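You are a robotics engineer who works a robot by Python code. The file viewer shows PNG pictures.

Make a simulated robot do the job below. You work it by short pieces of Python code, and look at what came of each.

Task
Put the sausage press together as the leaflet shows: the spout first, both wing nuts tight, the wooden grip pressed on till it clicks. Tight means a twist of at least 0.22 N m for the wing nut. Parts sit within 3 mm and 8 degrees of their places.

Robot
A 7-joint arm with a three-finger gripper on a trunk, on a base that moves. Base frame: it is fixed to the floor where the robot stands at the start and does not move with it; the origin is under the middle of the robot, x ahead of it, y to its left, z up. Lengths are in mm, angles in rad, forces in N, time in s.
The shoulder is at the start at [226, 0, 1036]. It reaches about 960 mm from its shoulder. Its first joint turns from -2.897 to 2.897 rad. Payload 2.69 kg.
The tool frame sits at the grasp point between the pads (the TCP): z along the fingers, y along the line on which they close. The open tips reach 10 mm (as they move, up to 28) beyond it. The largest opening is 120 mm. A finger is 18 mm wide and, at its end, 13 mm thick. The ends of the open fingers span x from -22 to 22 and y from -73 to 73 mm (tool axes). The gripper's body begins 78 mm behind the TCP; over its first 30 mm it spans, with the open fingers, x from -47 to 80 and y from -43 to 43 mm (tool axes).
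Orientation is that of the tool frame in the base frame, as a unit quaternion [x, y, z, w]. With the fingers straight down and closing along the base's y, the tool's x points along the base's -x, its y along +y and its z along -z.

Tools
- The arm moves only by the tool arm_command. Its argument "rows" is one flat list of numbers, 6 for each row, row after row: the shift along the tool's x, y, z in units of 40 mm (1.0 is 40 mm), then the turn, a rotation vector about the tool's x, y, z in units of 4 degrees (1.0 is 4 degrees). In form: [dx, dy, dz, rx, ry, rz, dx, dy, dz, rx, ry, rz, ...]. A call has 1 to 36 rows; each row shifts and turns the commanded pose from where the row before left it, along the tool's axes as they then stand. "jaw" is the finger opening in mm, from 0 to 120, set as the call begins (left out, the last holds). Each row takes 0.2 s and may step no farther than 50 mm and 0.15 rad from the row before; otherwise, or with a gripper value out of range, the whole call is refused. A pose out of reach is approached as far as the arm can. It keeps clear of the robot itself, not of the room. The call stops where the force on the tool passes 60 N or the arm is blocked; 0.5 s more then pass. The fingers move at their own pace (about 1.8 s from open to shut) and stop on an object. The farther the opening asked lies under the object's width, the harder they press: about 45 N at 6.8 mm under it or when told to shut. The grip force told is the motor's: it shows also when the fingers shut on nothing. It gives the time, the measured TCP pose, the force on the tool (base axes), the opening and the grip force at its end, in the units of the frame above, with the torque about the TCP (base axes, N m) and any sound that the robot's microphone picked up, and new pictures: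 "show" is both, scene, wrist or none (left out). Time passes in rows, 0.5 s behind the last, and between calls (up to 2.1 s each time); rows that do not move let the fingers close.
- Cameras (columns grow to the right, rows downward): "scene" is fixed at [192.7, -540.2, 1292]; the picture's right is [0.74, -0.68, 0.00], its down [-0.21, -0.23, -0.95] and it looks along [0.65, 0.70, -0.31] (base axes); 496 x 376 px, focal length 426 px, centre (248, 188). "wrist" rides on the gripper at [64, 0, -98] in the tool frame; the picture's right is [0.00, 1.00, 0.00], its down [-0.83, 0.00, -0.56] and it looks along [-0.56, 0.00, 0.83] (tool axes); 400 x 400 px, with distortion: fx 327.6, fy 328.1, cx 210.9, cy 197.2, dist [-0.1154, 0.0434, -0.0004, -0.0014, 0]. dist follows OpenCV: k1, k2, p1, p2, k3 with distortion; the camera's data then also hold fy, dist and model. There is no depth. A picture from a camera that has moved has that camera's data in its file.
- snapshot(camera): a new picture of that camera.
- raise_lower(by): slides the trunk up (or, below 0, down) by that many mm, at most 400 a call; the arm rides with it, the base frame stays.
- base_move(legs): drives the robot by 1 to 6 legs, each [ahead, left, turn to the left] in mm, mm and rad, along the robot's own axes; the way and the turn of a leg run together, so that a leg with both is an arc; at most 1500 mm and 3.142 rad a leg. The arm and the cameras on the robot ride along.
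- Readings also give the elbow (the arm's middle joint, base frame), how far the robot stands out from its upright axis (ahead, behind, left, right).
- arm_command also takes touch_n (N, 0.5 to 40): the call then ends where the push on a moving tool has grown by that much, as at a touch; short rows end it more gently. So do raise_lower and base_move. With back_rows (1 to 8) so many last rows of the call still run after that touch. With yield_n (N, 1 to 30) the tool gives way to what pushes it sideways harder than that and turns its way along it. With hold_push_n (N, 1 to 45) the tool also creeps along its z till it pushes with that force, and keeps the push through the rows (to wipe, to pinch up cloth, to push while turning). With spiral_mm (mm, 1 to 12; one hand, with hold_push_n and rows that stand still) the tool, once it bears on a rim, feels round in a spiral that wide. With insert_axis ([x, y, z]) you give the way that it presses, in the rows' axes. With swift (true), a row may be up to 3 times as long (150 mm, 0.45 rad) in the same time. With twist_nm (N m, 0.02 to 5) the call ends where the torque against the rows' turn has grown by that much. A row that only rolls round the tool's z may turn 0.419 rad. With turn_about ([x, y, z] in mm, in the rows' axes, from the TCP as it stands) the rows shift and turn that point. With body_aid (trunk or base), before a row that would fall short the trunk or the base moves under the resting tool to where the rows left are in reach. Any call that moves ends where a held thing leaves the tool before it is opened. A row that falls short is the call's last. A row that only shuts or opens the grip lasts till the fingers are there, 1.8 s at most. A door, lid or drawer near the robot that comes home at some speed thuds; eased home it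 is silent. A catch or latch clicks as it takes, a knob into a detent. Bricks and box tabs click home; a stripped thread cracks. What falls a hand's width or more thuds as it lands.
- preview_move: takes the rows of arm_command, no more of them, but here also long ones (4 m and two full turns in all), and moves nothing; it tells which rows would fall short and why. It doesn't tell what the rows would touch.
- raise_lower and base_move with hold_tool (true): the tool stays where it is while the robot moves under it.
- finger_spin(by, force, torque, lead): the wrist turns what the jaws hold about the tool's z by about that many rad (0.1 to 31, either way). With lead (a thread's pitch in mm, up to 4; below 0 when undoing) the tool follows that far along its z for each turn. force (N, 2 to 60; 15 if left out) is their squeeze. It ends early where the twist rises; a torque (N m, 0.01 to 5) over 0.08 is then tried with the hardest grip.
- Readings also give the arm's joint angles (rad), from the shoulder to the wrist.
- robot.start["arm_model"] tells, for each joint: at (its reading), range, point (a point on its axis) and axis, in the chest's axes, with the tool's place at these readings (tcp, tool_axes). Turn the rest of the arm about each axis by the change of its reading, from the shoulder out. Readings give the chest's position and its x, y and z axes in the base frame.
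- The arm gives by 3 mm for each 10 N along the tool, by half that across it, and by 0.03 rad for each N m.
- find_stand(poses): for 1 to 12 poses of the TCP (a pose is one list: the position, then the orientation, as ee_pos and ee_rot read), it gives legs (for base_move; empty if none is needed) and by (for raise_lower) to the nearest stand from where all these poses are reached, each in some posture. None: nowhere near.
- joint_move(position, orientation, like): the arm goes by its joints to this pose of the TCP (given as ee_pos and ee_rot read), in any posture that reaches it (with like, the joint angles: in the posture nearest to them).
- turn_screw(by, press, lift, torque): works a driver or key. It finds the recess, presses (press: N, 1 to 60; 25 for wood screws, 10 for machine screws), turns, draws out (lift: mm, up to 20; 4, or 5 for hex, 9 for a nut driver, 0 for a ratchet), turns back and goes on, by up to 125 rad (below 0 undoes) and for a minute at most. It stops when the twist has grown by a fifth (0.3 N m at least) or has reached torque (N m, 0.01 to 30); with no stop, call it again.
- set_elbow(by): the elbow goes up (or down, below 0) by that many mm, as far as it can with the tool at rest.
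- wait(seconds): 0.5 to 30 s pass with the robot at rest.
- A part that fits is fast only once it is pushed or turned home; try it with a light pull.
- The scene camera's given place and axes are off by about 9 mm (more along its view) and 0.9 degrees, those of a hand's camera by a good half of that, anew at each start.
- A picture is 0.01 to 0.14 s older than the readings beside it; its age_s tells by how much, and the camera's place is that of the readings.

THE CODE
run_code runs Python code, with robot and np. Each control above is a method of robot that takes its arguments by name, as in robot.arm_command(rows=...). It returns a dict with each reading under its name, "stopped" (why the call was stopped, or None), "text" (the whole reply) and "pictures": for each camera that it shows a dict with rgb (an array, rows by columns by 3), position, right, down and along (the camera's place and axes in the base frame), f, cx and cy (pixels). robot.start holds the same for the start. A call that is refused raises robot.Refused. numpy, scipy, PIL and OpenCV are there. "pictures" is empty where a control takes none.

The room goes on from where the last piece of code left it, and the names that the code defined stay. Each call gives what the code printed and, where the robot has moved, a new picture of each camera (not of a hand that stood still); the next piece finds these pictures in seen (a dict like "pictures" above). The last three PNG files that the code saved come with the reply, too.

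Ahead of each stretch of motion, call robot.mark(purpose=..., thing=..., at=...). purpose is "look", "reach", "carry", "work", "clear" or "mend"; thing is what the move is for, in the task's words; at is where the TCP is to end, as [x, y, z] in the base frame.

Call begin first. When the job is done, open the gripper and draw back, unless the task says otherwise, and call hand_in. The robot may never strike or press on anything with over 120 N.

Request:
begin()

```text
The code runs in /workdir/runs/start0.
clock: 0.0
ee_pos: [470.7, 354.4, 1143.9]
ee_rot: [-0.001, 1.0, -0.001, 0.0]
wrist_force: [-0.8, -0.3, -0.6]
torque: [0.0, 0.03, -0.02]
opening: 120.2
grip_force: 0.1
joint angles: [-0.037, 2.026, -1.058, 1.607, -1.044, 2.011, -1.255]
elbow: [539.1, 42.4, 1207.6]
trunk travel left (down, up): [-613.0, 0.0]
robot x, y, heading: [0.7, -1.3, 0.001]
stands out: [611.0, 306.0, 436.0, 306.0]
chest position: [126.4, 0.3, 1036.4]
chest axes: [[1.0, 0.0, 0.0], [0.0, 1.0, 0.0], [0.0, 0.0, 1.0]]
at 0 s; pictures: scene, wrist
```

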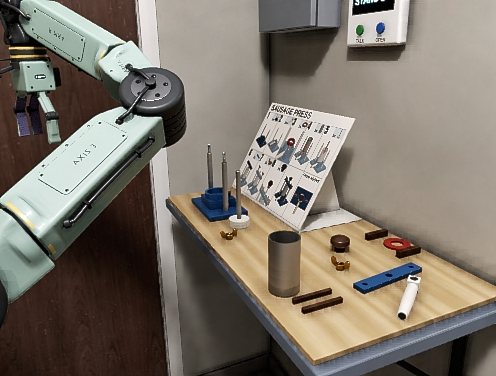

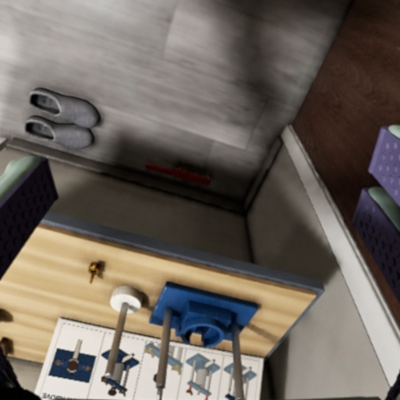

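```python
import numpy as np, cv2, json
from PIL import Image
s=robot.start
for k,v in s.items():
    if k!='pictures': print(k, v)
for c,p in s['pictures'].items():
    print(c,{k:v for k,v in p.items() if k!='rgb'})
im=Image.fromarray(s['pictures']['scene']['rgb'])
im.crop((160,80,496,376)).resize((1344,1184),Image.LANCZOS).save('a.png')
im.crop((235,95,365,235)).resize((1170,1260),Image.LANCZOS).save('b.png')
Image.fromarray(s['pictures']['wrist']['rgb']).resize((1200,1200),Image.LANCZOS).save('c.png')
```

```text
stopped None
text clock: 0.0
ee_pos: [470.7, 354.4, 1143.9]
ee_rot: [-0.001, 1.0, -0.001, 0.0]
wrist_force: [-0.8, -0.3, -0.6]
torque: [0.0, 0.03, -0.02]
opening: 120.2
grip_force: 0.1
joint angles: [-0.037, 2.026, -1.058, 1.607, -1.044, 2.011, -1.255]
elbow: [539.1, 42.4, 1207.6]
trunk travel left (down, up): [-613.0, 0.0]
robot x, y, heading: [0.7, -1.3, 0.001]
stands out: [611.0, 306.0, 436.0, 306.0]
chest position: [126.4, 0.3, 1036.4]
chest axes: [[1.0, 0.0, 0.0], [0.0, 1.0, 0.0], [0.0, 0.0, 1.0]]
clock 0.0
ee_pos [470.7, 354.4, 1143.9]
ee_rot [-0.001, 1.0, -0.001, 0.0]
wrist_force [-0.8, -0.3, -0.6]
torque [0.0, 0.03, -0.02]
opening 120.2
grip_force 0.1
joint angles [-0.037, 2.026, -1.058, 1.607, -1.044, 2.011, -1.255]
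elbow [539.1, 42.4, 1207.6]
trunk travel left (down, up) [-613.0, 0.0]
robot x, y, heading [0.7, -1.3, 0.001]
stands out [611.0, 306.0, 436.0, 306.0]
chest position [126.4, 0.3, 1036.4]
chest axes [[1.0, 0.0, 0.0], [0.0, 1.0, 0.0], [0.0, 0.0, 1.0]]
arm_model {'at': [-0.0363, 2.0258, -1.0568, 1.6071, -1.04318, 2.00992, -1.25559], 'range': [[-2.86234, 2.86234], [-1.15192, 2.16421], [-2.56563, 2.56563], [0.03491, 2.56563], [-2.86234, 2.86234], [-2.00713, 2.00713], [-3.00197, 3.00197]], 'point': [[100.0, 0.0, 100.0], [100.0, 0.0, 0.0], [197.0, 3.5, 47.5], [414.4, 42.2, 173.8], [413.5, 143.6, 238.8], [345.0, 354.2, 342.9], [345.0, 354.2, 272.9]], 'axis': [[0.0, 0.0, -1.0], [0.0363, -0.9993, 0.0], [0.8977, 0.0326, 0.4394], [-0.3646, -0.5051, 0.7823], [-0.2799, 0.8607, 0.4254], [-0.9509, -0.3095, 0.0006], [-0.0006, 0.0, -1.0]], 'slides': [False, False, False, False, False, False, False], 'tcp': [344.9, 354.2, 107.5], 'tool_axes': [[-1.0, 0.0006, 0.0006], [0.0006, 1.0, 0.0], [-0.0006, 0.0, -1.0]]}
scene {'position': array([ 192.7, -540.2, 1292. ]), 'right': array([ 0.7351, -0.678 ,  0.    ]), 'down': array([-0.2079, -0.2254, -0.9518]), 'along': array([ 0.6453,  0.6997, -0.3066]), 'f': 426.2, 'cx': 248.0, 'cy': 188.0, 'age_s': 0.04}
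wrist {'position': array([ 406.7,  353.7, 1242.5]), 'right': array([-4.3e-03,  1.0e+00,  8.0e-04]), 'down': array([0.8312, 0.0031, 0.5559]), 'along': array([ 0.5559,  0.003 , -0.8313]), 'f': 327.6, 'cx': 210.9, 'cy': 197.2, 'fy': 328.1, 'dist': array([-0.1154,  0.0434, -0.0004, -0.0014,  0.    ]), 'model': 'radial', 'age_s': 0.023}
at 0 s; pictures: a.png, b.png, c.png
```

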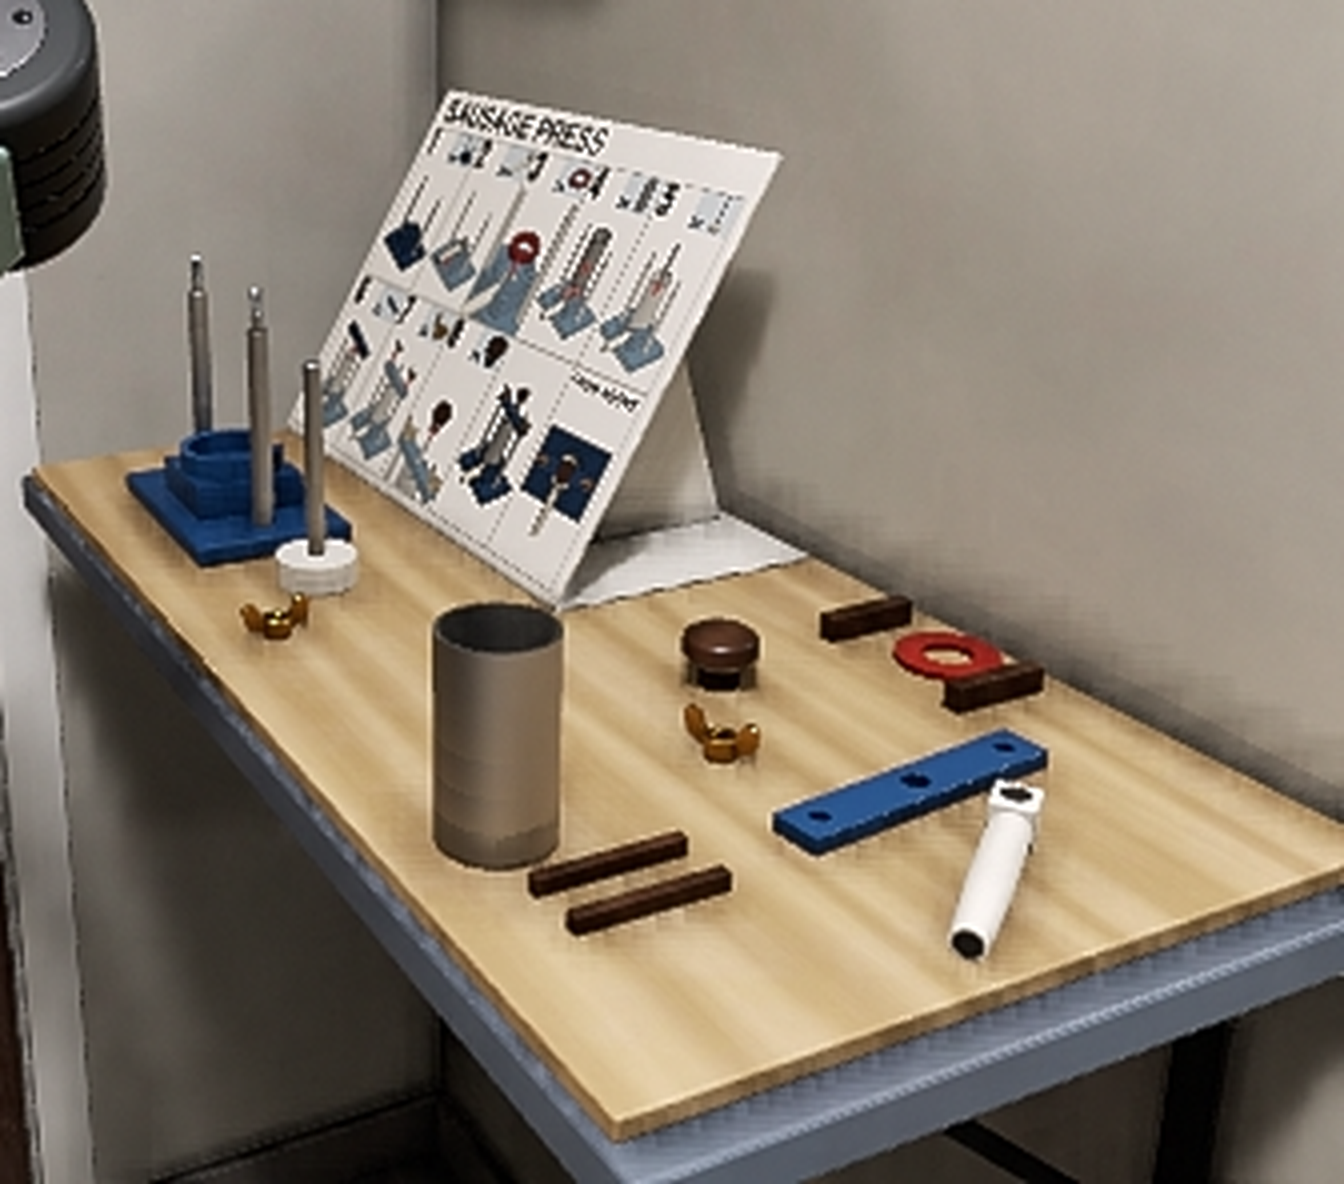

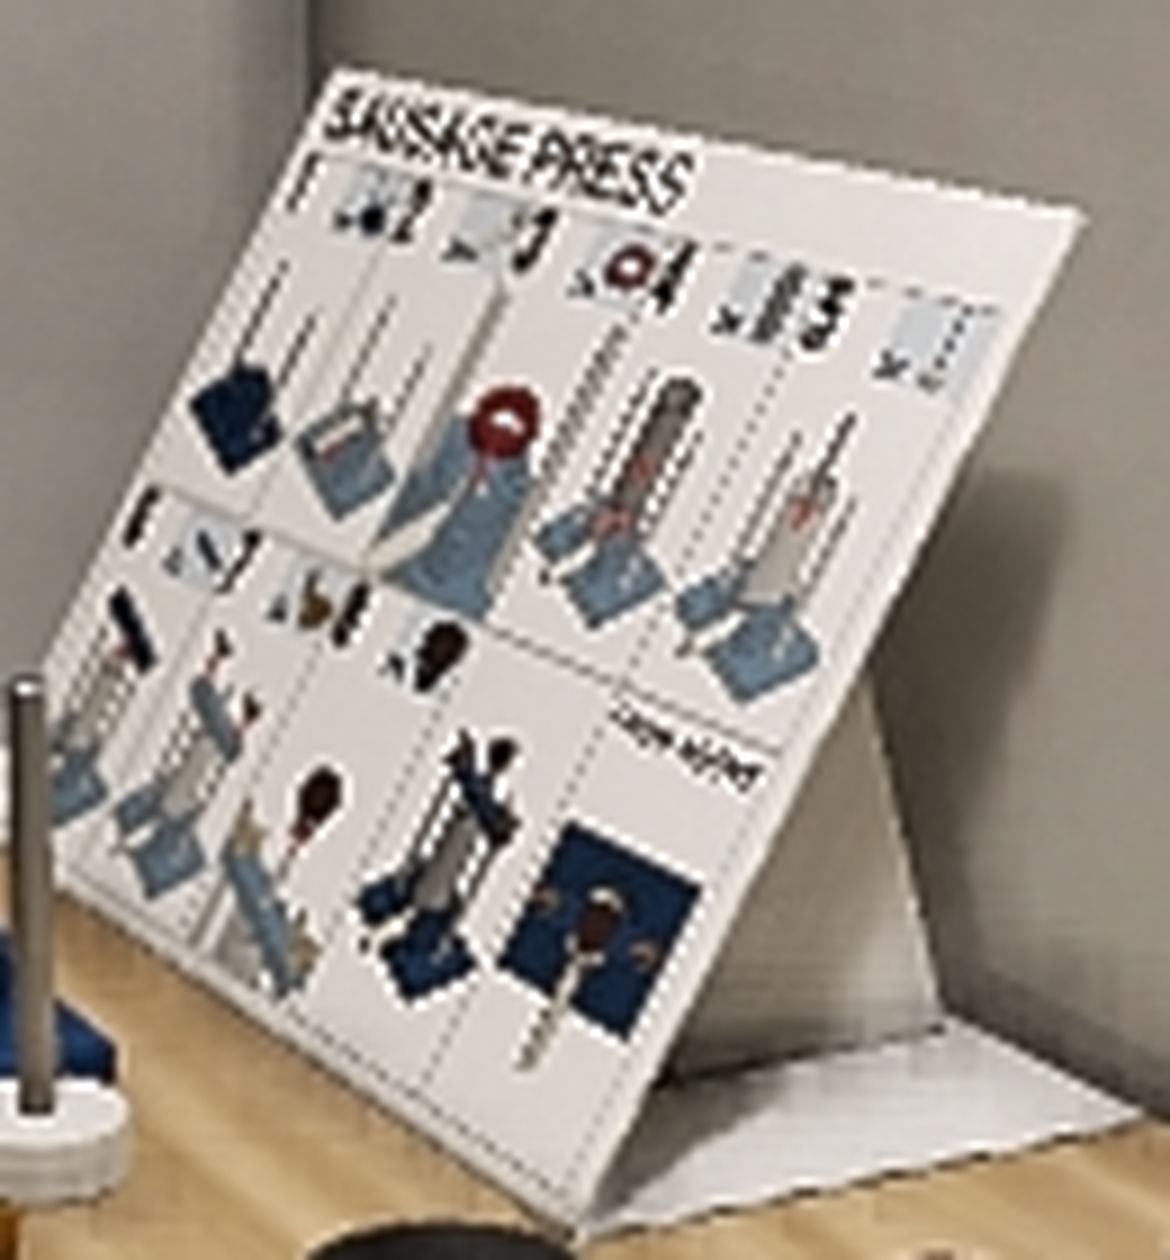

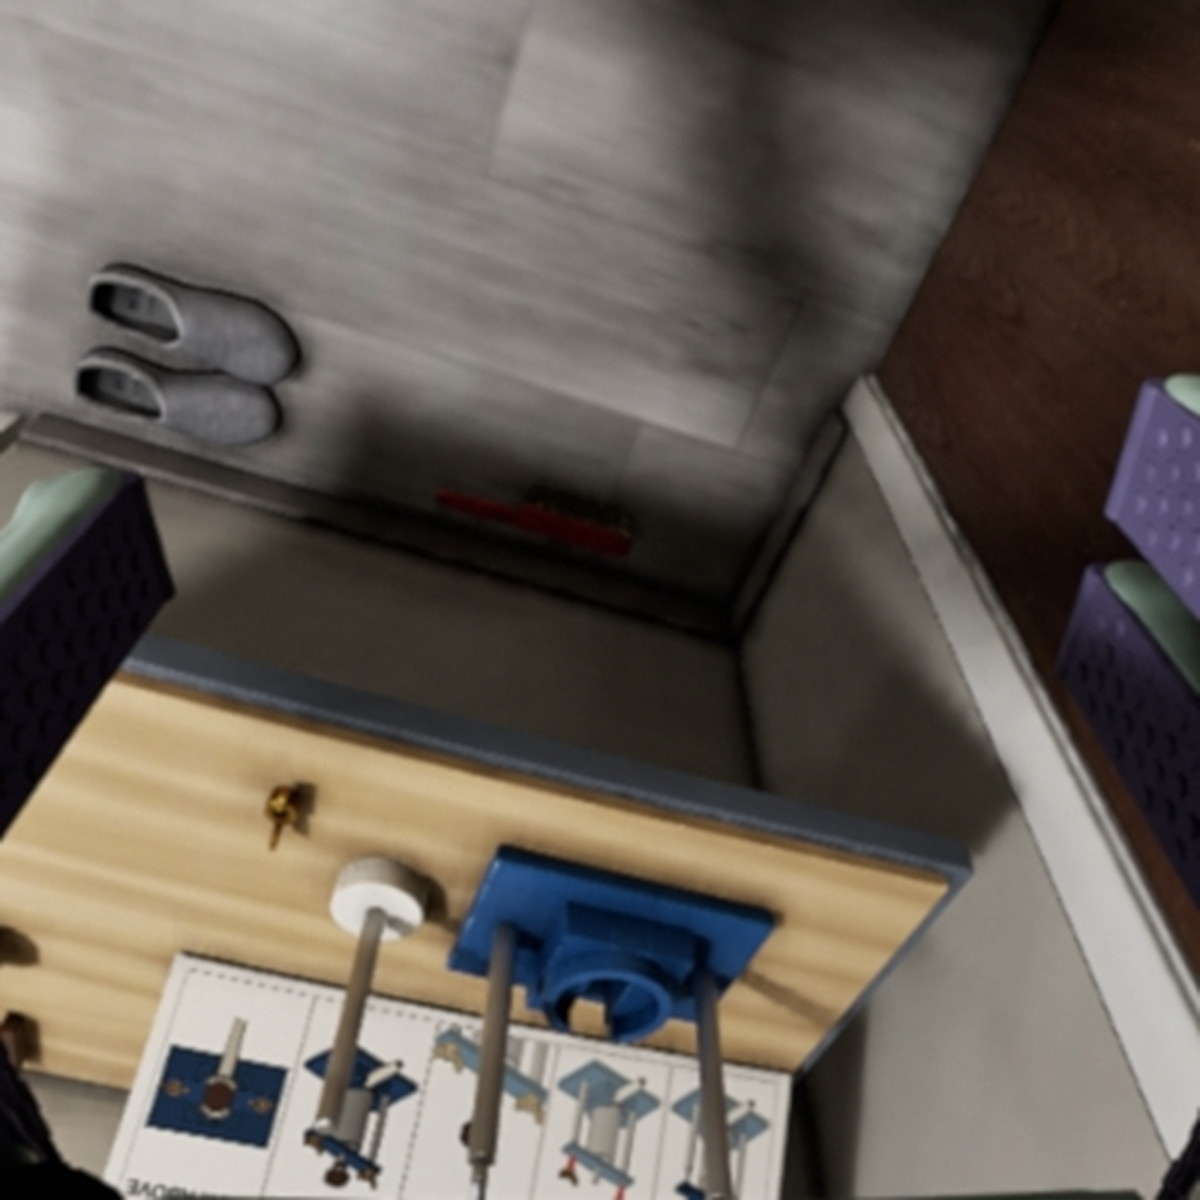

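```python
from scipy.spatial.transform import Rotation as Rot
np.set_printoptions(precision=1,suppress=True,linewidth=150)
def ray(p,u,v):
    if 'dist' in p:
        K=np.array([[p['f'],0,p['cx']],[0,p['fy'],p['cy']],[0,0,1]])
        x,y=cv2.undistortPointsIter(np.array([[[u,v]]],float),K,np.array(p['dist']),None,None,(3,50,1e-9))[0,0]
    else:
        x,y=(u-p['cx'])/p['f'],(v-p['cy'])/p['f']
    d=np.array(p['along'])+x*np.array(p['right'])+y*np.array(p['down'])
    return np.array(p['position'],float),d/np.linalg.norm(d)
def onz(p,u,v,z):
    o,d=ray(p,u,v); return o+d*(z-o[2])/d[2]
def tri(obs):
    A=np.zeros((3,3));b=np.zeros(3);L=[]
    for p,u,v in obs:
        o,d=ray(p,u,v);M=np.eye(3)-np.outer(d,d);A+=M;b+=M@o;L.append((o,M))
    X=np.linalg.solve(A,b)
    return X,np.array([np.linalg.norm(M@(X-o)) for o,M in L])
def proj(p,X):
    X=np.atleast_2d(X)-np.array(p['position'])
    z=X@np.array(p['along']);x=X@np.array(p['right'])/z;y=X@np.array(p['down'])/z
    if 'dist' in p:
        k1,k2,p1,p2,k3=p['dist'];r2=x*x+y*y;c=1+k1*r2+k2*r2*r2
        x,y=x*c+2*p1*x*y+p2*(r2+2*x*x),y*c+p1*(r2+2*y*y)+2*p2*x*y
    return np.stack([p['cx']+p['f']*x,p['cy']+p.get('fy',p['f'])*y],1)
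S0=robot.start['pictures']['scene'];W0=robot.start['pictures']['wrist']
sc=lambda a,b:(160+a/4,80+b/4)
wc=lambda a,b:(a/3,b/3)
for n,a,b in [('corner',(35,467),(947,880)),('nut1',(277,620),(283,803)),('plunger top',(312,364),(326,1122)),('plunger rod base',(317,552),(376,916)),('base corner near',(200,547),(503,848)),('base corner left',(127,477),(775,913)),('leaf corner',(560,605),(178,953)),('post1 shoulder',(257,328),(482,1155)),('post1 foot',(262,522),(505,930))]:
    print(n,*tri([(S0,*sc(*a)),(W0,*wc(*b))]))
```

```text
corner [859.2 541.4 864.5] [3. 3.]
nut1 [786.8 169.4 877.6] [0. 0.]
plunger top [ 855.2  213.5 1013.7] [1.3 1.3]
plunger rod base [858.1 212.  891.2] [2.7 2.7]
base corner near [818.4 285.  880.3] [1.3 1.3]
base corner left [872.1 438.7 878.4] [1.4 1.4]
leaf corner [926.7  71.4 875.8] [1.5 1.5]
post1 shoulder [ 871.5  285.6 1019.8] [1.1 1.1]
post1 foot [872.6 283.5 888.1] [3. 3.]
at 0 s; pictures: none, as the robot has not moved
```

```python
def snap(cam,n=4):
    ps=[robot.snapshot(camera=cam)['pictures'][cam] for i in range(n)]
    p=dict(ps[-1]);p['rgb']=np.mean([q['rgb'] for q in ps],0).round().astype(np.uint8);return p
S0=snap('scene',6)
ZT=867
for n,a,z in [('corner L',(35,467),ZT),('corner R',(617,1122),ZT),('far',(1340,826),ZT),('far2',(810,560),ZT),('barrel top',(498,627),ZT+100),('barrel bot',(497,842),ZT),('grip',(720,675),ZT),('nut2',(722,750),ZT),('ring',(948,656),ZT+4),('bar1',(820,817),ZT+8),('bar2',(915,779),ZT+8),('bar3',(1003,747),ZT+8),('spout head',(1017,793),ZT+20),('spout tip',(967,942),ZT+10),('leafR',(560,605),ZT),('leafL',(287,425),ZT)]:
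    print(n,onz(S0,*sc(*a),z))
def topview(p,z,x0,x1,y0,y1,s=1.5):
    # x up, y left
    xs=np.arange(x1,x0,-1/s);ys=np.arange(y1,y0,-1/s)
    X,Y=np.meshgrid(xs,ys,indexing='ij')
    uv=proj(p,np.stack([X.ravel(),Y.ravel(),np.full(X.size,z)],1)).reshape(*X.shape,2).astype(np.float32)-0.5
    return cv2.remap(p['rgb'],uv[...,0],uv[...,1],cv2.INTER_CUBIC)
Image.fromarray(topview(S0,ZT,500,1250,-450,600,1.2)).save('a.png')
src=np.float32([[235+335/9,95+68/9],[235+1088/9,95+212/9],[235+578/9,95+1240/9],sc(287,425)])-0.5
H=cv2.getPerspectiveTransform(src,np.float32([[0,0],[1400,0],[1400,1000],[0,1000]]))
Image.fromarray(cv2.warpPerspective(S0['rgb'],H,(1400,1000),flags=cv2.INTER_CUBIC)).save('b.png')
Image.fromarray(S0['rgb']).crop((330,215,450,335)).resize((1200,1200),Image.BICUBIC).save('c.png')
```

```text
corner L [849.9 529.8 867. ]
corner R [ 607.6 -231.2  867. ]
far [1018.6 -334.6  867. ]
far2 [1122.6   22.6  867. ]
barrel top [728.1 -58.5 967. ]
barrel bot [714.8 -73.7 867. ]
grip [936.8 -39.3 867. ]
nut2 [865.2 -92.1 867. ]
ring [1046.1 -117.8  871. ]
bar1 [ 832.5 -170.3  875. ]
bar2 [ 897.6 -181.9  875. ]
bar3 [ 959.9 -195.2  875. ]
spout head [ 900.5 -231.4  887. ]
spout tip [ 788.  -268.1  877. ]
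leafR [945.2  86.  867. ]
leafL [1060.6  479.8  867. ]
at 0 s; pictures: a.png, b.png, c.png
```

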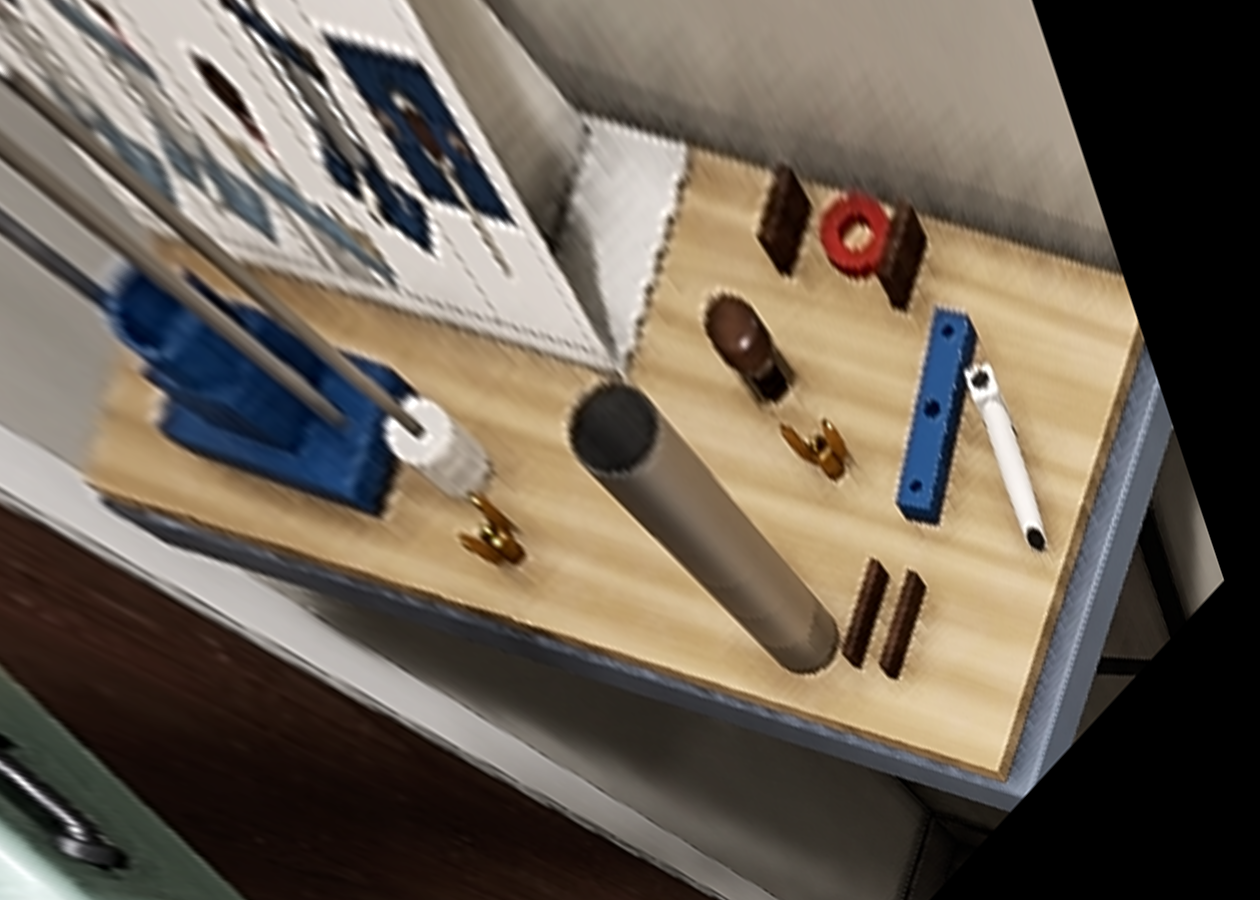

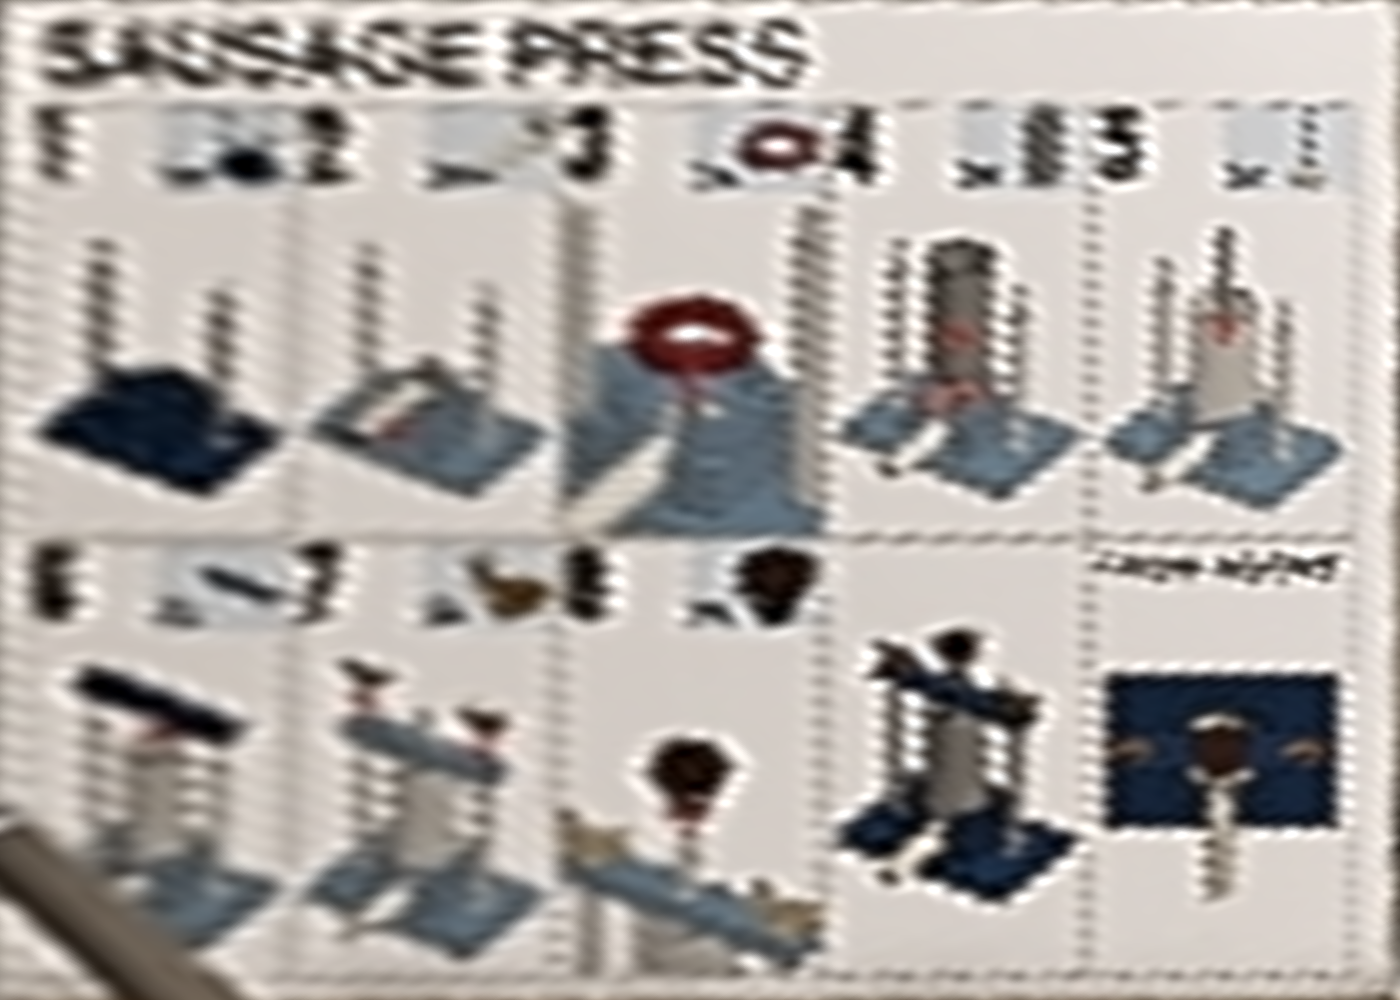

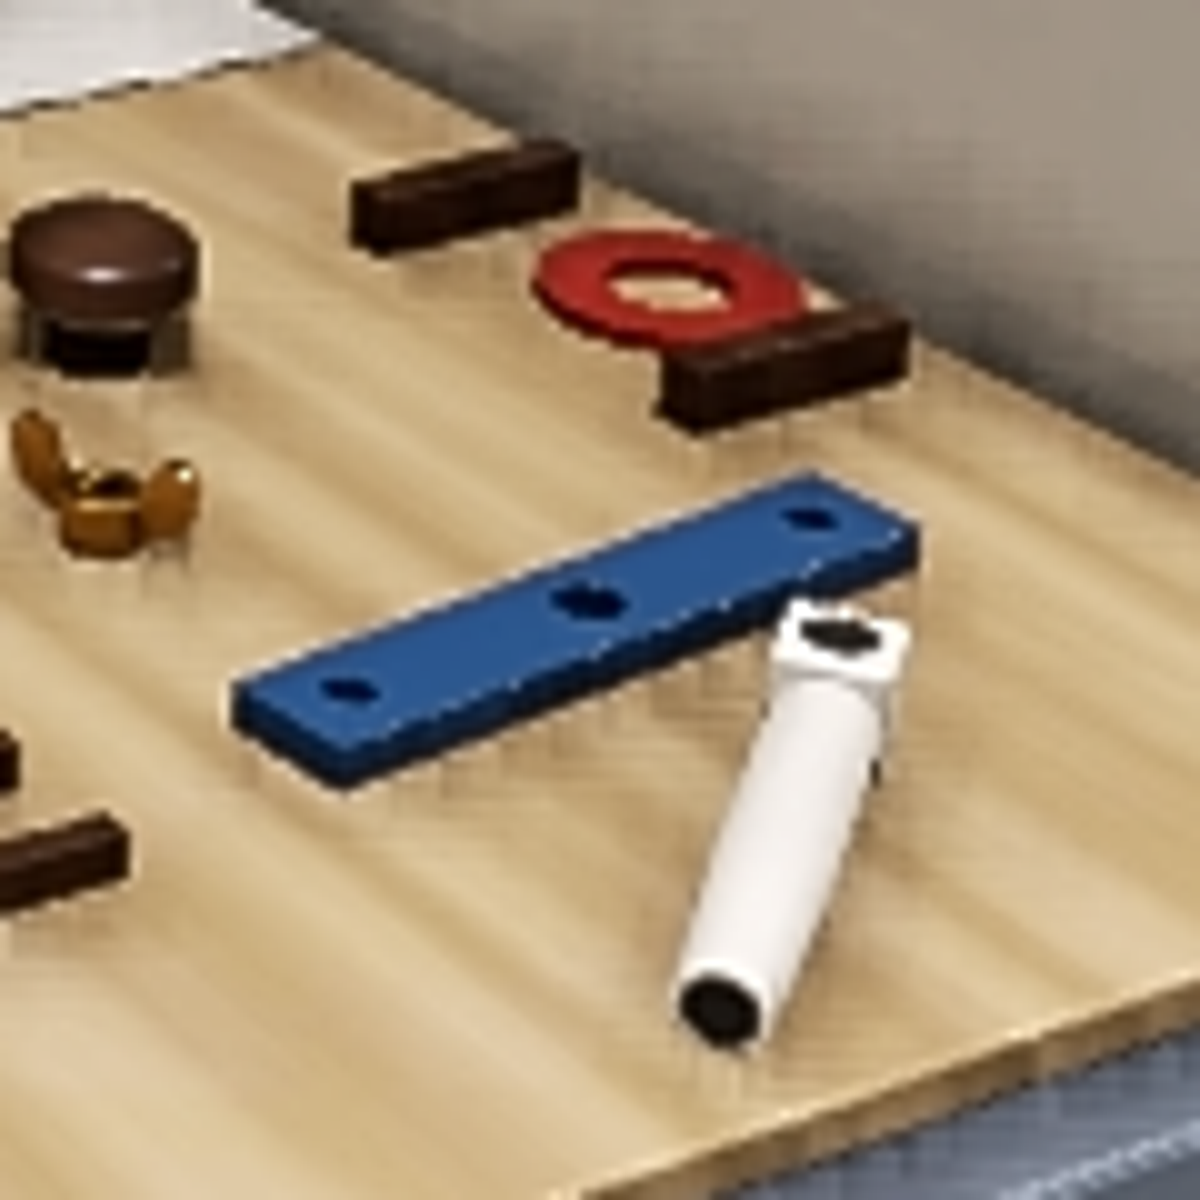

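```python
ang=np.radians(-17.65)
U=np.array([np.cos(ang),np.sin(ang),0]);V=np.array([-np.sin(ang),np.cos(ang),0]);Z=np.array([0,0,1.])
T=np.stack([U,V,Z])   # base -> table
uvz=lambda X:T@np.array(X)
xyz=lambda u,v,z:T.T@np.array([u,v,z])
print('floor corner',uvz(onz(W0,737/3,635/3,0)),uvz(onz(W0,735/3,600/3,0)),'door foot',uvz(onz(W0,875/3,378/3,0)),uvz(onz(W0,1060/3,0,0)))
print('skirting',uvz(onz(W0,40/3,415/3,0)),'slipper',uvz(onz(W0,120/3,265/3,0)))
def onu(p,a,b,u):
    o,d=ray(p,a,b);return uvz(o+d*(u-o@U)/(d@U))
for n,a in [('intercom bl',(347,45)),('intercom br',(406,44)),('box bl',(259,32)),('box br',(341,29)),('box br front',(317,29)),('corner',(270,60))]:
    print(n,onu(S0,*a,1075))
def quat(yaw,tilt=0):
    # fingers down; yaw 0: tool x toward -U
    R=Rot.from_euler('z',ang+yaw).as_matrix()@np.diag([-1.,1,-1])
    return Rot.from_matrix(R).as_quat()
poses=[list(xyz(*p))+list(quat(0)) for p in [(747,605,1180),(747,605,900),(1033,204,875),(885,20,880),(705,155,950),(699,400,880)]]
print(robot.find_stand(poses=poses))
Image.fromarray(S0['rgb']).resize((1488,1128),Image.BICUBIC).save('a.png')
Image.fromarray(snap('wrist')['rgb']).crop((130,270,280,400)).resize((1200,1040),Image.BICUBIC).save('b.png')
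Image.fromarray(S0['rgb']).crop((180,135,270,250)).resize((900,1150),Image.BICUBIC).save('c.png')
```

```text
floor corner [1098.4  897.6    0. ] [1037.3  870.5    0. ] door foot [642.9 920.7   0. ] [158.5 930.4   0. ]
skirting [1042.6 -168.     0. ] slipper [793.2 -64.4   0. ]
intercom bl [1075.   493.4 1306.1]
intercom br [1075.   286.9 1305.9]
box bl [1075.  1007.8 1356.2]
box br [1075.   523.3 1346.4]
box br front [1075.   635.9 1351. ]
corner [1075.   919.8 1261.1]
{'stopped': None, 'text': 'legs: [[300.0, 75.0, 0.0]]\nby: 0.0', 'legs': [[300.0, 75.0, 0.0]], 'by': 0.0, 'pictures': {}}
at 0 s; pictures: scene, wrist, a.png, b.png, c.png
```

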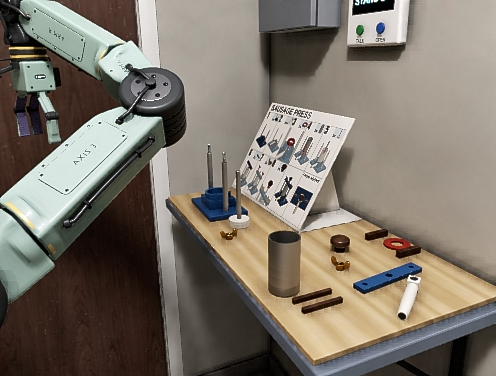

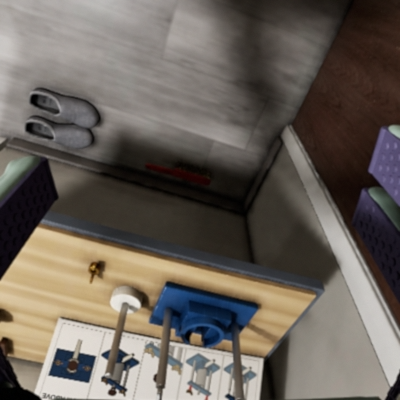

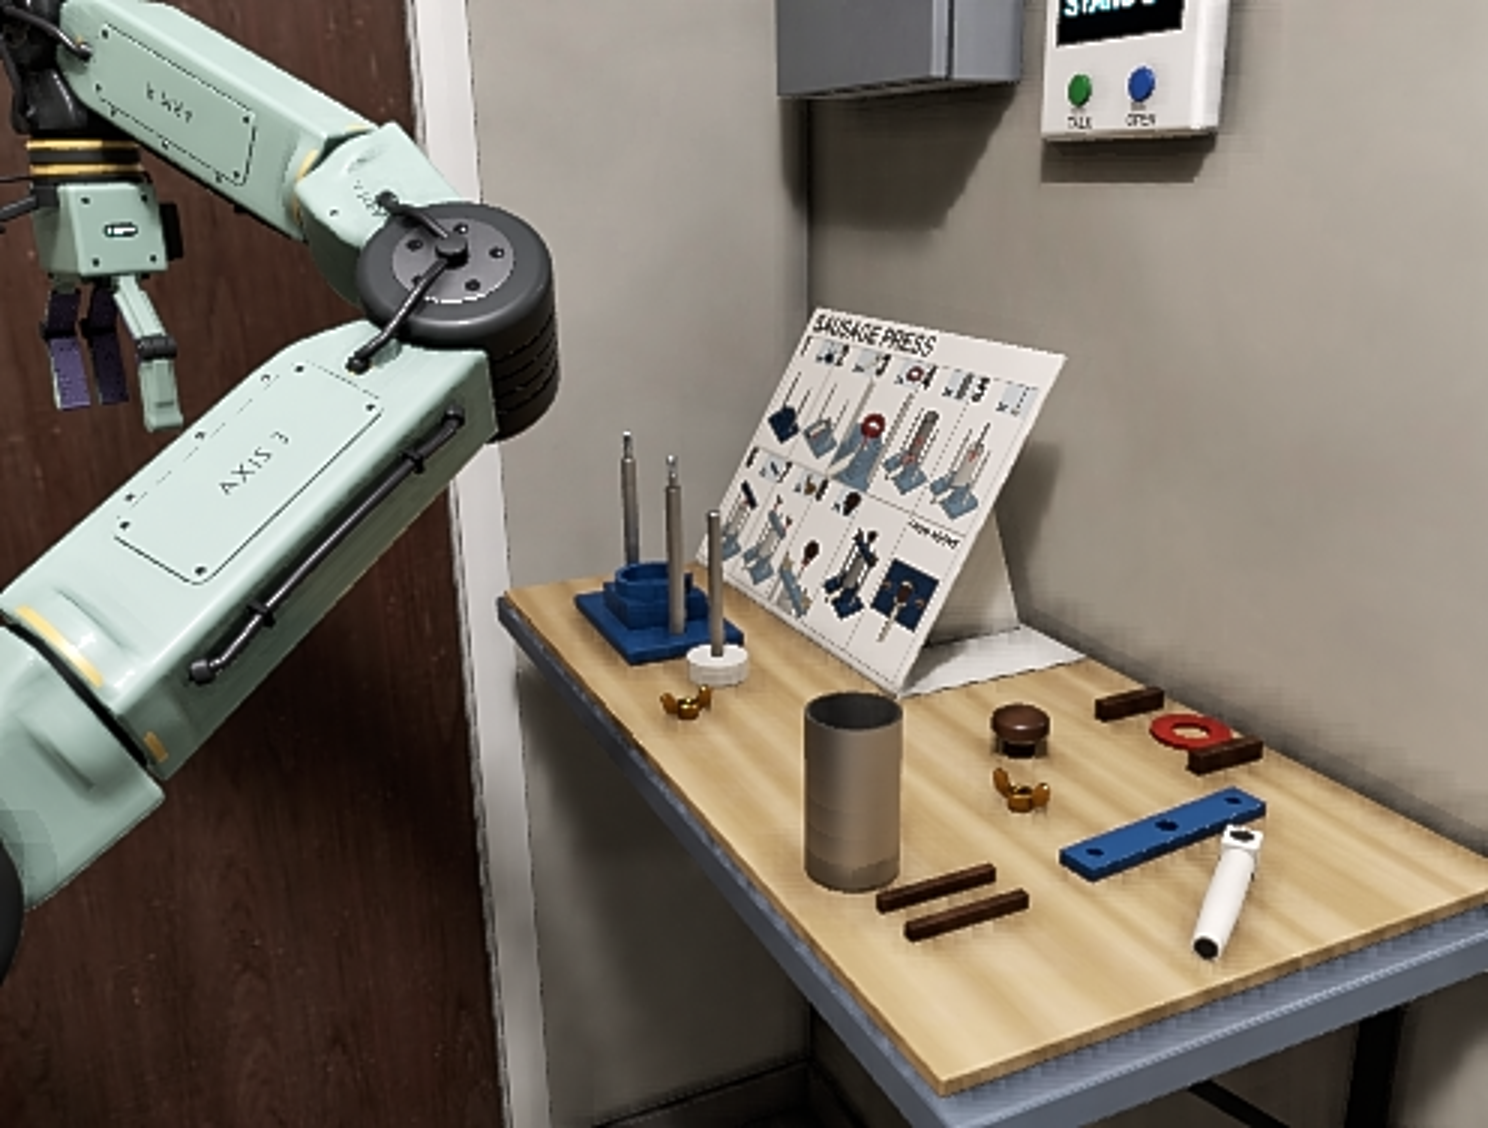

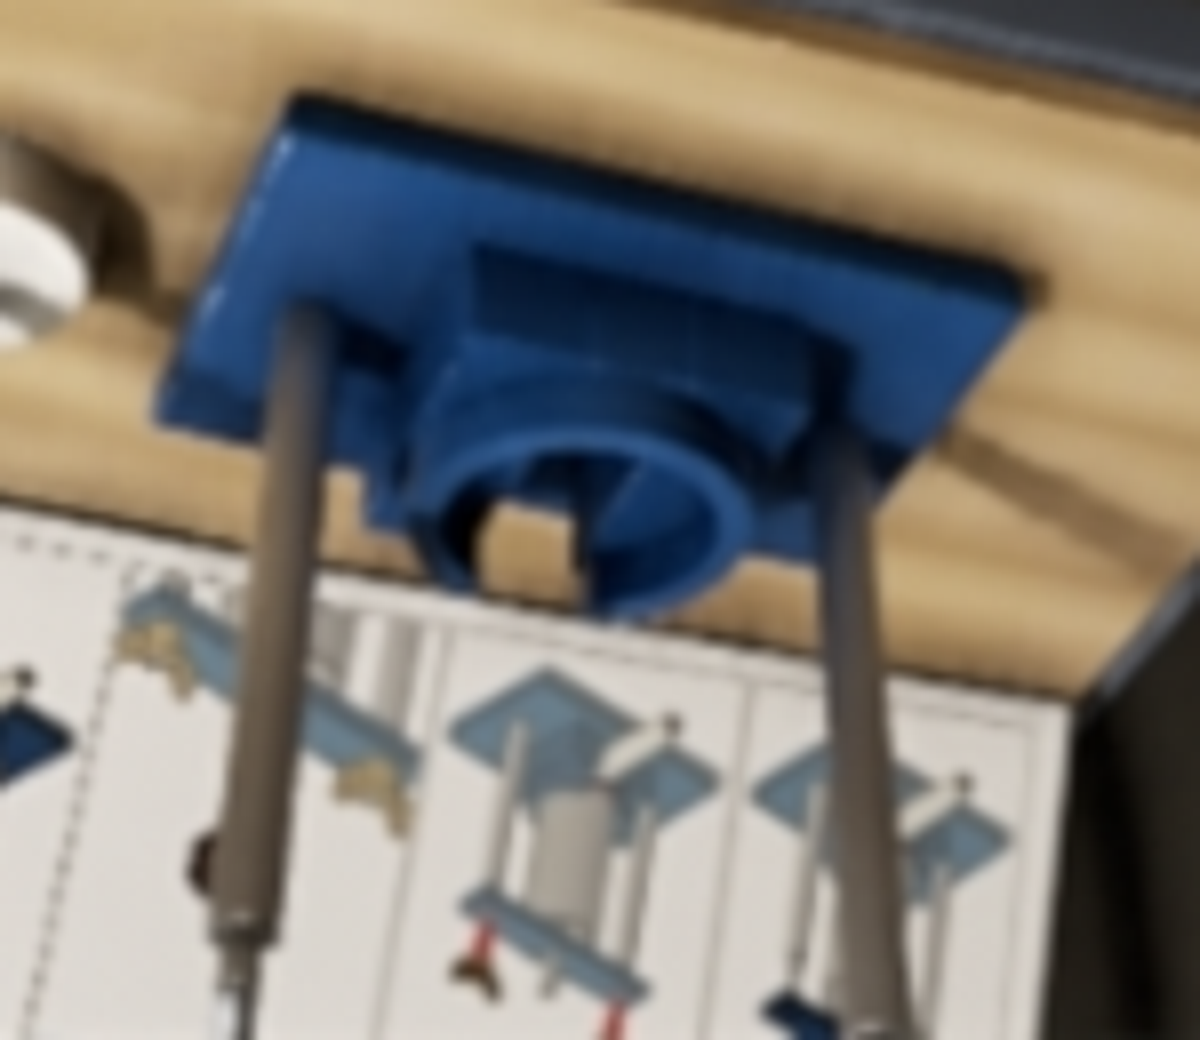

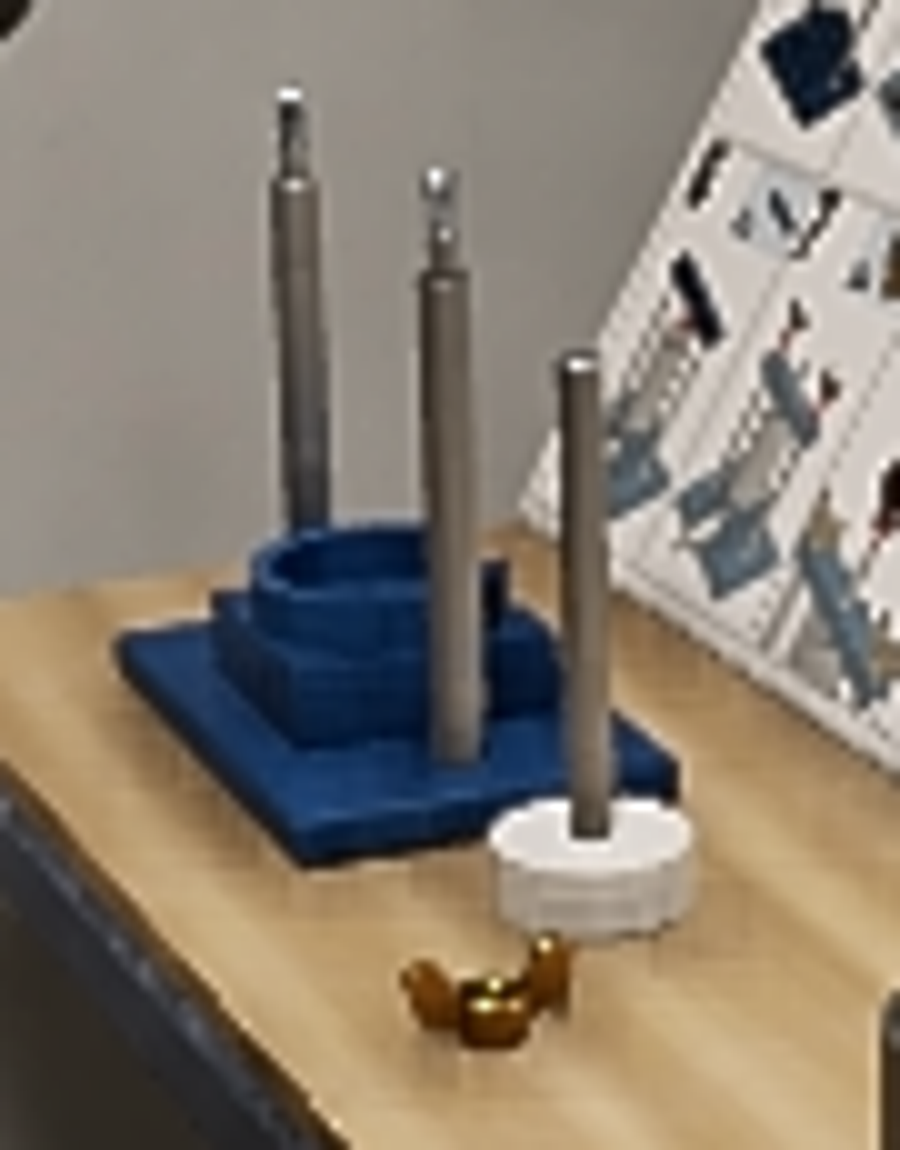

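```python
from scipy.optimize import least_squares
AM=robot.start['arm_model']
q0=np.array(AM['at']);PT=np.array(AM['point']);AX=np.array(AM['axis']);AX/=np.linalg.norm(AX,axis=1)[:,None];RG=np.array(AM['range'])
def fk(q):
    R=np.eye(3);t=np.zeros(3);pts=[]
    for i in range(7):
        pts.append(R@PT[i]+t)
        Ri=Rot.from_rotvec(AX[i]*(q[i]-q0[i])).as_matrix()
        t=t+R@(PT[i]-Ri@PT[i]);R=R@Ri
    return R@np.array(AM['tcp'])+t,R@np.array(AM['tool_axes']).T,np.array(pts)
def ik(p,R,qi,w=0.3):
    def f(q):
        a,b,_=fk(q)
        return np.r_[a-p,300*Rot.from_matrix(b@R.T).as_rotvec(),w*(q-qi)]
    r=least_squares(f,np.clip(qi,RG[:,0]+1e-3,RG[:,1]-1e-3),bounds=(RG[:,0],RG[:,1]))
    return r.x,np.linalg.norm(r.fun[:6])
RD=np.diag([-1.,1,-1])
def Rt(yaw,tilt=0,taz=None):
    # table axes. yaw about z (deg); tilt: fingers lean toward azimuth taz (default: the tool's -x)
    R=Rot.from_euler('z',yaw,degrees=True).as_matrix()@RD
    a=np.radians(yaw if taz is None else taz)
    return Rot.from_rotvec(np.radians(tilt)*np.array([np.sin(a),-np.cos(a),0])).as_matrix()@R
np.set_printoptions(precision=2)
for bu,bv in [(220,300),(170,300),(220,380)]:
    ch=np.array([bu+126,bv,1036.4]);print('stand',bu,bv);q=q0.copy()
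    for n,p,R in [('hi',(750,550,1150),Rt(0)),('hi2',(750,550,1175),Rt(0)),('hi3',(750,550,1200),Rt(0,15)),('spout',(870,0,890),Rt(35)),('spoutplace',(825,550,900),Rt(0)),('ring',(1033,204,885),Rt(0)),('ring t',(1033,204,885),Rt(0,20)),('barrel',(705,155,960),Rt(0)),('barrel hi',(705,155,1100),Rt(0)),('nut1',(699,400,890),Rt(0)),('nutL',(750,615,1060),Rt(0)),('nutR',(750,490,1060),Rt(0))]:
        q,e=ik(np.array(p)-ch,R,q);print('  ',n,q,round(e,1),'elbow',(fk(q)[2][3]+ch).round())
```

```text
stand 220 300
   hi [ 0.32  2.04 -0.99  1.71 -0.97  2.01 -1.47] 0.0 elbow [ 753.  231. 1215.]
   hi2 [ 0.33  2.12 -1.    1.64 -0.92  2.01 -1.52] 0.0 elbow [ 738.  232. 1239.]
   hi3 [ 0.35  2.16 -0.92  1.73 -1.09  2.01 -1.5 ] 5.8 elbow [ 725.  228. 1255.]
   spout [ 1.46  1.64 -1.4   1.96 -1.57  1.74 -3.  ] 107.3 elbow [ 522.  -52. 1066.]
   spoutplace [ 0.41  1.78 -1.45  1.94 -1.33  1.61 -1.59] 0.0 elbow [ 782.  192. 1114.]
   ring [ 0.86  1.71 -1.52  1.38 -1.44  1.65 -2.61] 0.0 elbow [ 706.   54. 1088.]
   ring t [ 1.06  1.66 -1.47  1.73 -1.69  1.39 -2.45] 0.0 elbow [ 653.    5. 1072.]
   barrel [ 1.71  1.7  -1.09  2.37 -1.13  1.8  -2.4 ] 0.0 elbow [ 427.  -55. 1101.]
   barrel hi [ 1.66  1.9  -0.84  2.09 -0.87  1.97 -2.44] 0.0 elbow [ 441.  -34. 1176.]
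   nut1 [ 0.97  1.91 -1.33  2.52 -1.19  1.43 -1.57] 0.0 elbow [ 665.   42. 1163.]
   nutL [ 0.26  2.16 -1.32  1.78 -0.94  1.66 -1.52] 0.0 elbow [ 739.  257. 1244.]
   nutR [ 0.64  2.05 -1.1   2.02 -0.93  1.73 -1.59] 0.0 elbow [ 715.  139. 1217.]
stand 170 300
   hi [ 0.31  2.05 -1.07  1.58 -1.03  2.01 -1.63] 0.0 elbow [ 702.  234. 1217.]
   hi2 [ 0.32  2.13 -1.09  1.51 -0.98  2.01 -1.67] 0.0 elbow [ 688.  237. 1241.]
   hi3 [ 0.34  2.16 -1.    1.61 -1.17  2.01 -1.65] 0.1 elbow [ 677.  233. 1254.]
   spout [ 1.37  1.71 -1.48  1.85 -1.57  1.63 -3.  ] 114.8 elbow [ 502.  -42. 1089.]
   spoutplace [ 0.39  1.81 -1.51  1.79 -1.32  1.58 -1.73] 0.0 elbow [ 733.  201. 1124.]
   ring [ 0.71  1.73 -1.59  1.11 -1.42  1.63 -2.74] 0.0 elbow [ 689.   96. 1094.]
   ring t [ 0.94  1.7  -1.53  1.53 -1.64  1.33 -2.53] 0.0 elbow [ 635.   33. 1084.]
   barrel [ 1.61  1.79 -1.19  2.24 -1.16  1.73 -2.43] 0.0 elbow [ 415.  -50. 1126.]
   barrel hi [ 1.57  1.96 -0.95  1.98 -0.93  1.92 -2.49] 0.0 elbow [ 425.  -25. 1193.]
   nut1 [ 0.94  1.89 -1.4   2.39 -1.23  1.45 -1.68] 0.0 elbow [ 626.   47. 1156.]
   nutL [ 0.24  2.12 -1.37  1.65 -1.    1.7  -1.63] 0.0 elbow [ 699.  263. 1231.]
   nutR [ 0.61  2.05 -1.18  1.89 -0.99  1.75 -1.71] 0.0 elbow [ 672.  147. 1213.]
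stand 220 380
   hi [ 0.57  2.02 -0.9   1.84 -0.89  2.01 -1.56] 0.0 elbow [ 725.  233. 1213.]
   hi2 [ 0.59  2.1  -0.91  1.77 -0.85  2.01 -1.61] 0.0 elbow [ 710.  235. 1237.]
   hi3 [ 0.64  2.16 -0.8   1.85 -1.    1.99 -1.61] 0.0 elbow [ 690.  231. 1258.]
   spout [ 1.54  1.9  -1.65  1.95 -1.57  1.39 -3.  ] 152.0 elbow [ 493.   40. 1149.]
   spoutplace [ 0.66  2.08 -1.59  2.07 -1.13  1.32 -1.79] 0.0 elbow [ 716.  213. 1210.]
   ring [ 0.93  1.87 -1.75  1.29 -1.23  1.49 -2.83] 0.0 elbow [ 681.  124. 1137.]
   ring t [ 1.16  1.86 -1.67  1.65 -1.45  1.15 -2.64] 0.0 elbow [ 615.   77. 1137.]
   barrel [ 1.94  1.92 -1.25  2.24 -1.1   1.59 -2.78] 0.0 elbow [ 358.   56. 1172.]
   barrel hi [ 1.92  2.07 -1.    1.98 -0.87  1.82 -2.84] 0.0 elbow [ 369.   81. 1224.]
   nut1 [ 1.36  2.16 -1.35  2.57 -1.06  1.19 -1.98] 2.6 elbow [ 540.   99. 1244.]
   nutL [ 0.54  2.16 -1.21  1.95 -0.89  1.64 -1.6 ] 0.0 elbow [ 713.  258. 1248.]
   nutR [ 0.9   2.01 -1.01  2.12 -0.9   1.76 -1.73] 0.0 elbow [ 668.  150. 1206.]
at 0 s; pictures: none, as the robot has not moved
```

```python
tgt=xyz(190,280,0);th=ang
A=np.array([[np.sin(th)/th,-(1-np.cos(th))/th],[(1-np.cos(th))/th,np.sin(th)/th]])
leg=np.linalg.solve(A,tgt[:2]-np.array([0.7,-1.3]));print(tgt,leg)
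robot.mark(purpose='reach',thing='spout',at=list(xyz(660,634,1144)))
r=robot.base_move(legs=[[float(leg[0]),float(leg[1]),float(th)]])
print(r['text'])
W1=snap('wrist');S1=snap('scene')
Image.fromarray(W1['rgb']).resize((1200,1200),Image.BICUBIC).save('a.png')
print(uvz(r['ee_pos']))
```

```text
[265.95 209.21   0.  ] [230.73 249.7 ]
clock: 2.6
ee_pos: [821.1, 401.7, 1143.3]
ee_rot: [0.155, 0.988, 0.001, 0.001]
wrist_force: [0.1, 0.2, 0.9]
torque: [0.01, -0.03, 0.01]
opening: 120.2
grip_force: 0.0
joint angles: [-0.037, 2.026, -1.058, 1.607, -1.044, 2.011, -1.255]
elbow: [793.8, 81.0, 1213.0]
trunk travel left (down, up): [-613.0, 0.0]
robot x, y, heading: [267.2, 207.5, -0.312]
stands out: [611.0, 306.0, 436.0, 306.0]
chest position: [385.9, 170.2, 1037.4]
chest axes: [[0.9523, -0.305, 0.0004], [0.305, 0.9523, 0.0002], [-0.0005, 0.0, 1.0]]
[ 660.65  631.75 1143.3 ]
at 3 s; pictures: scene, wrist, a.png
```

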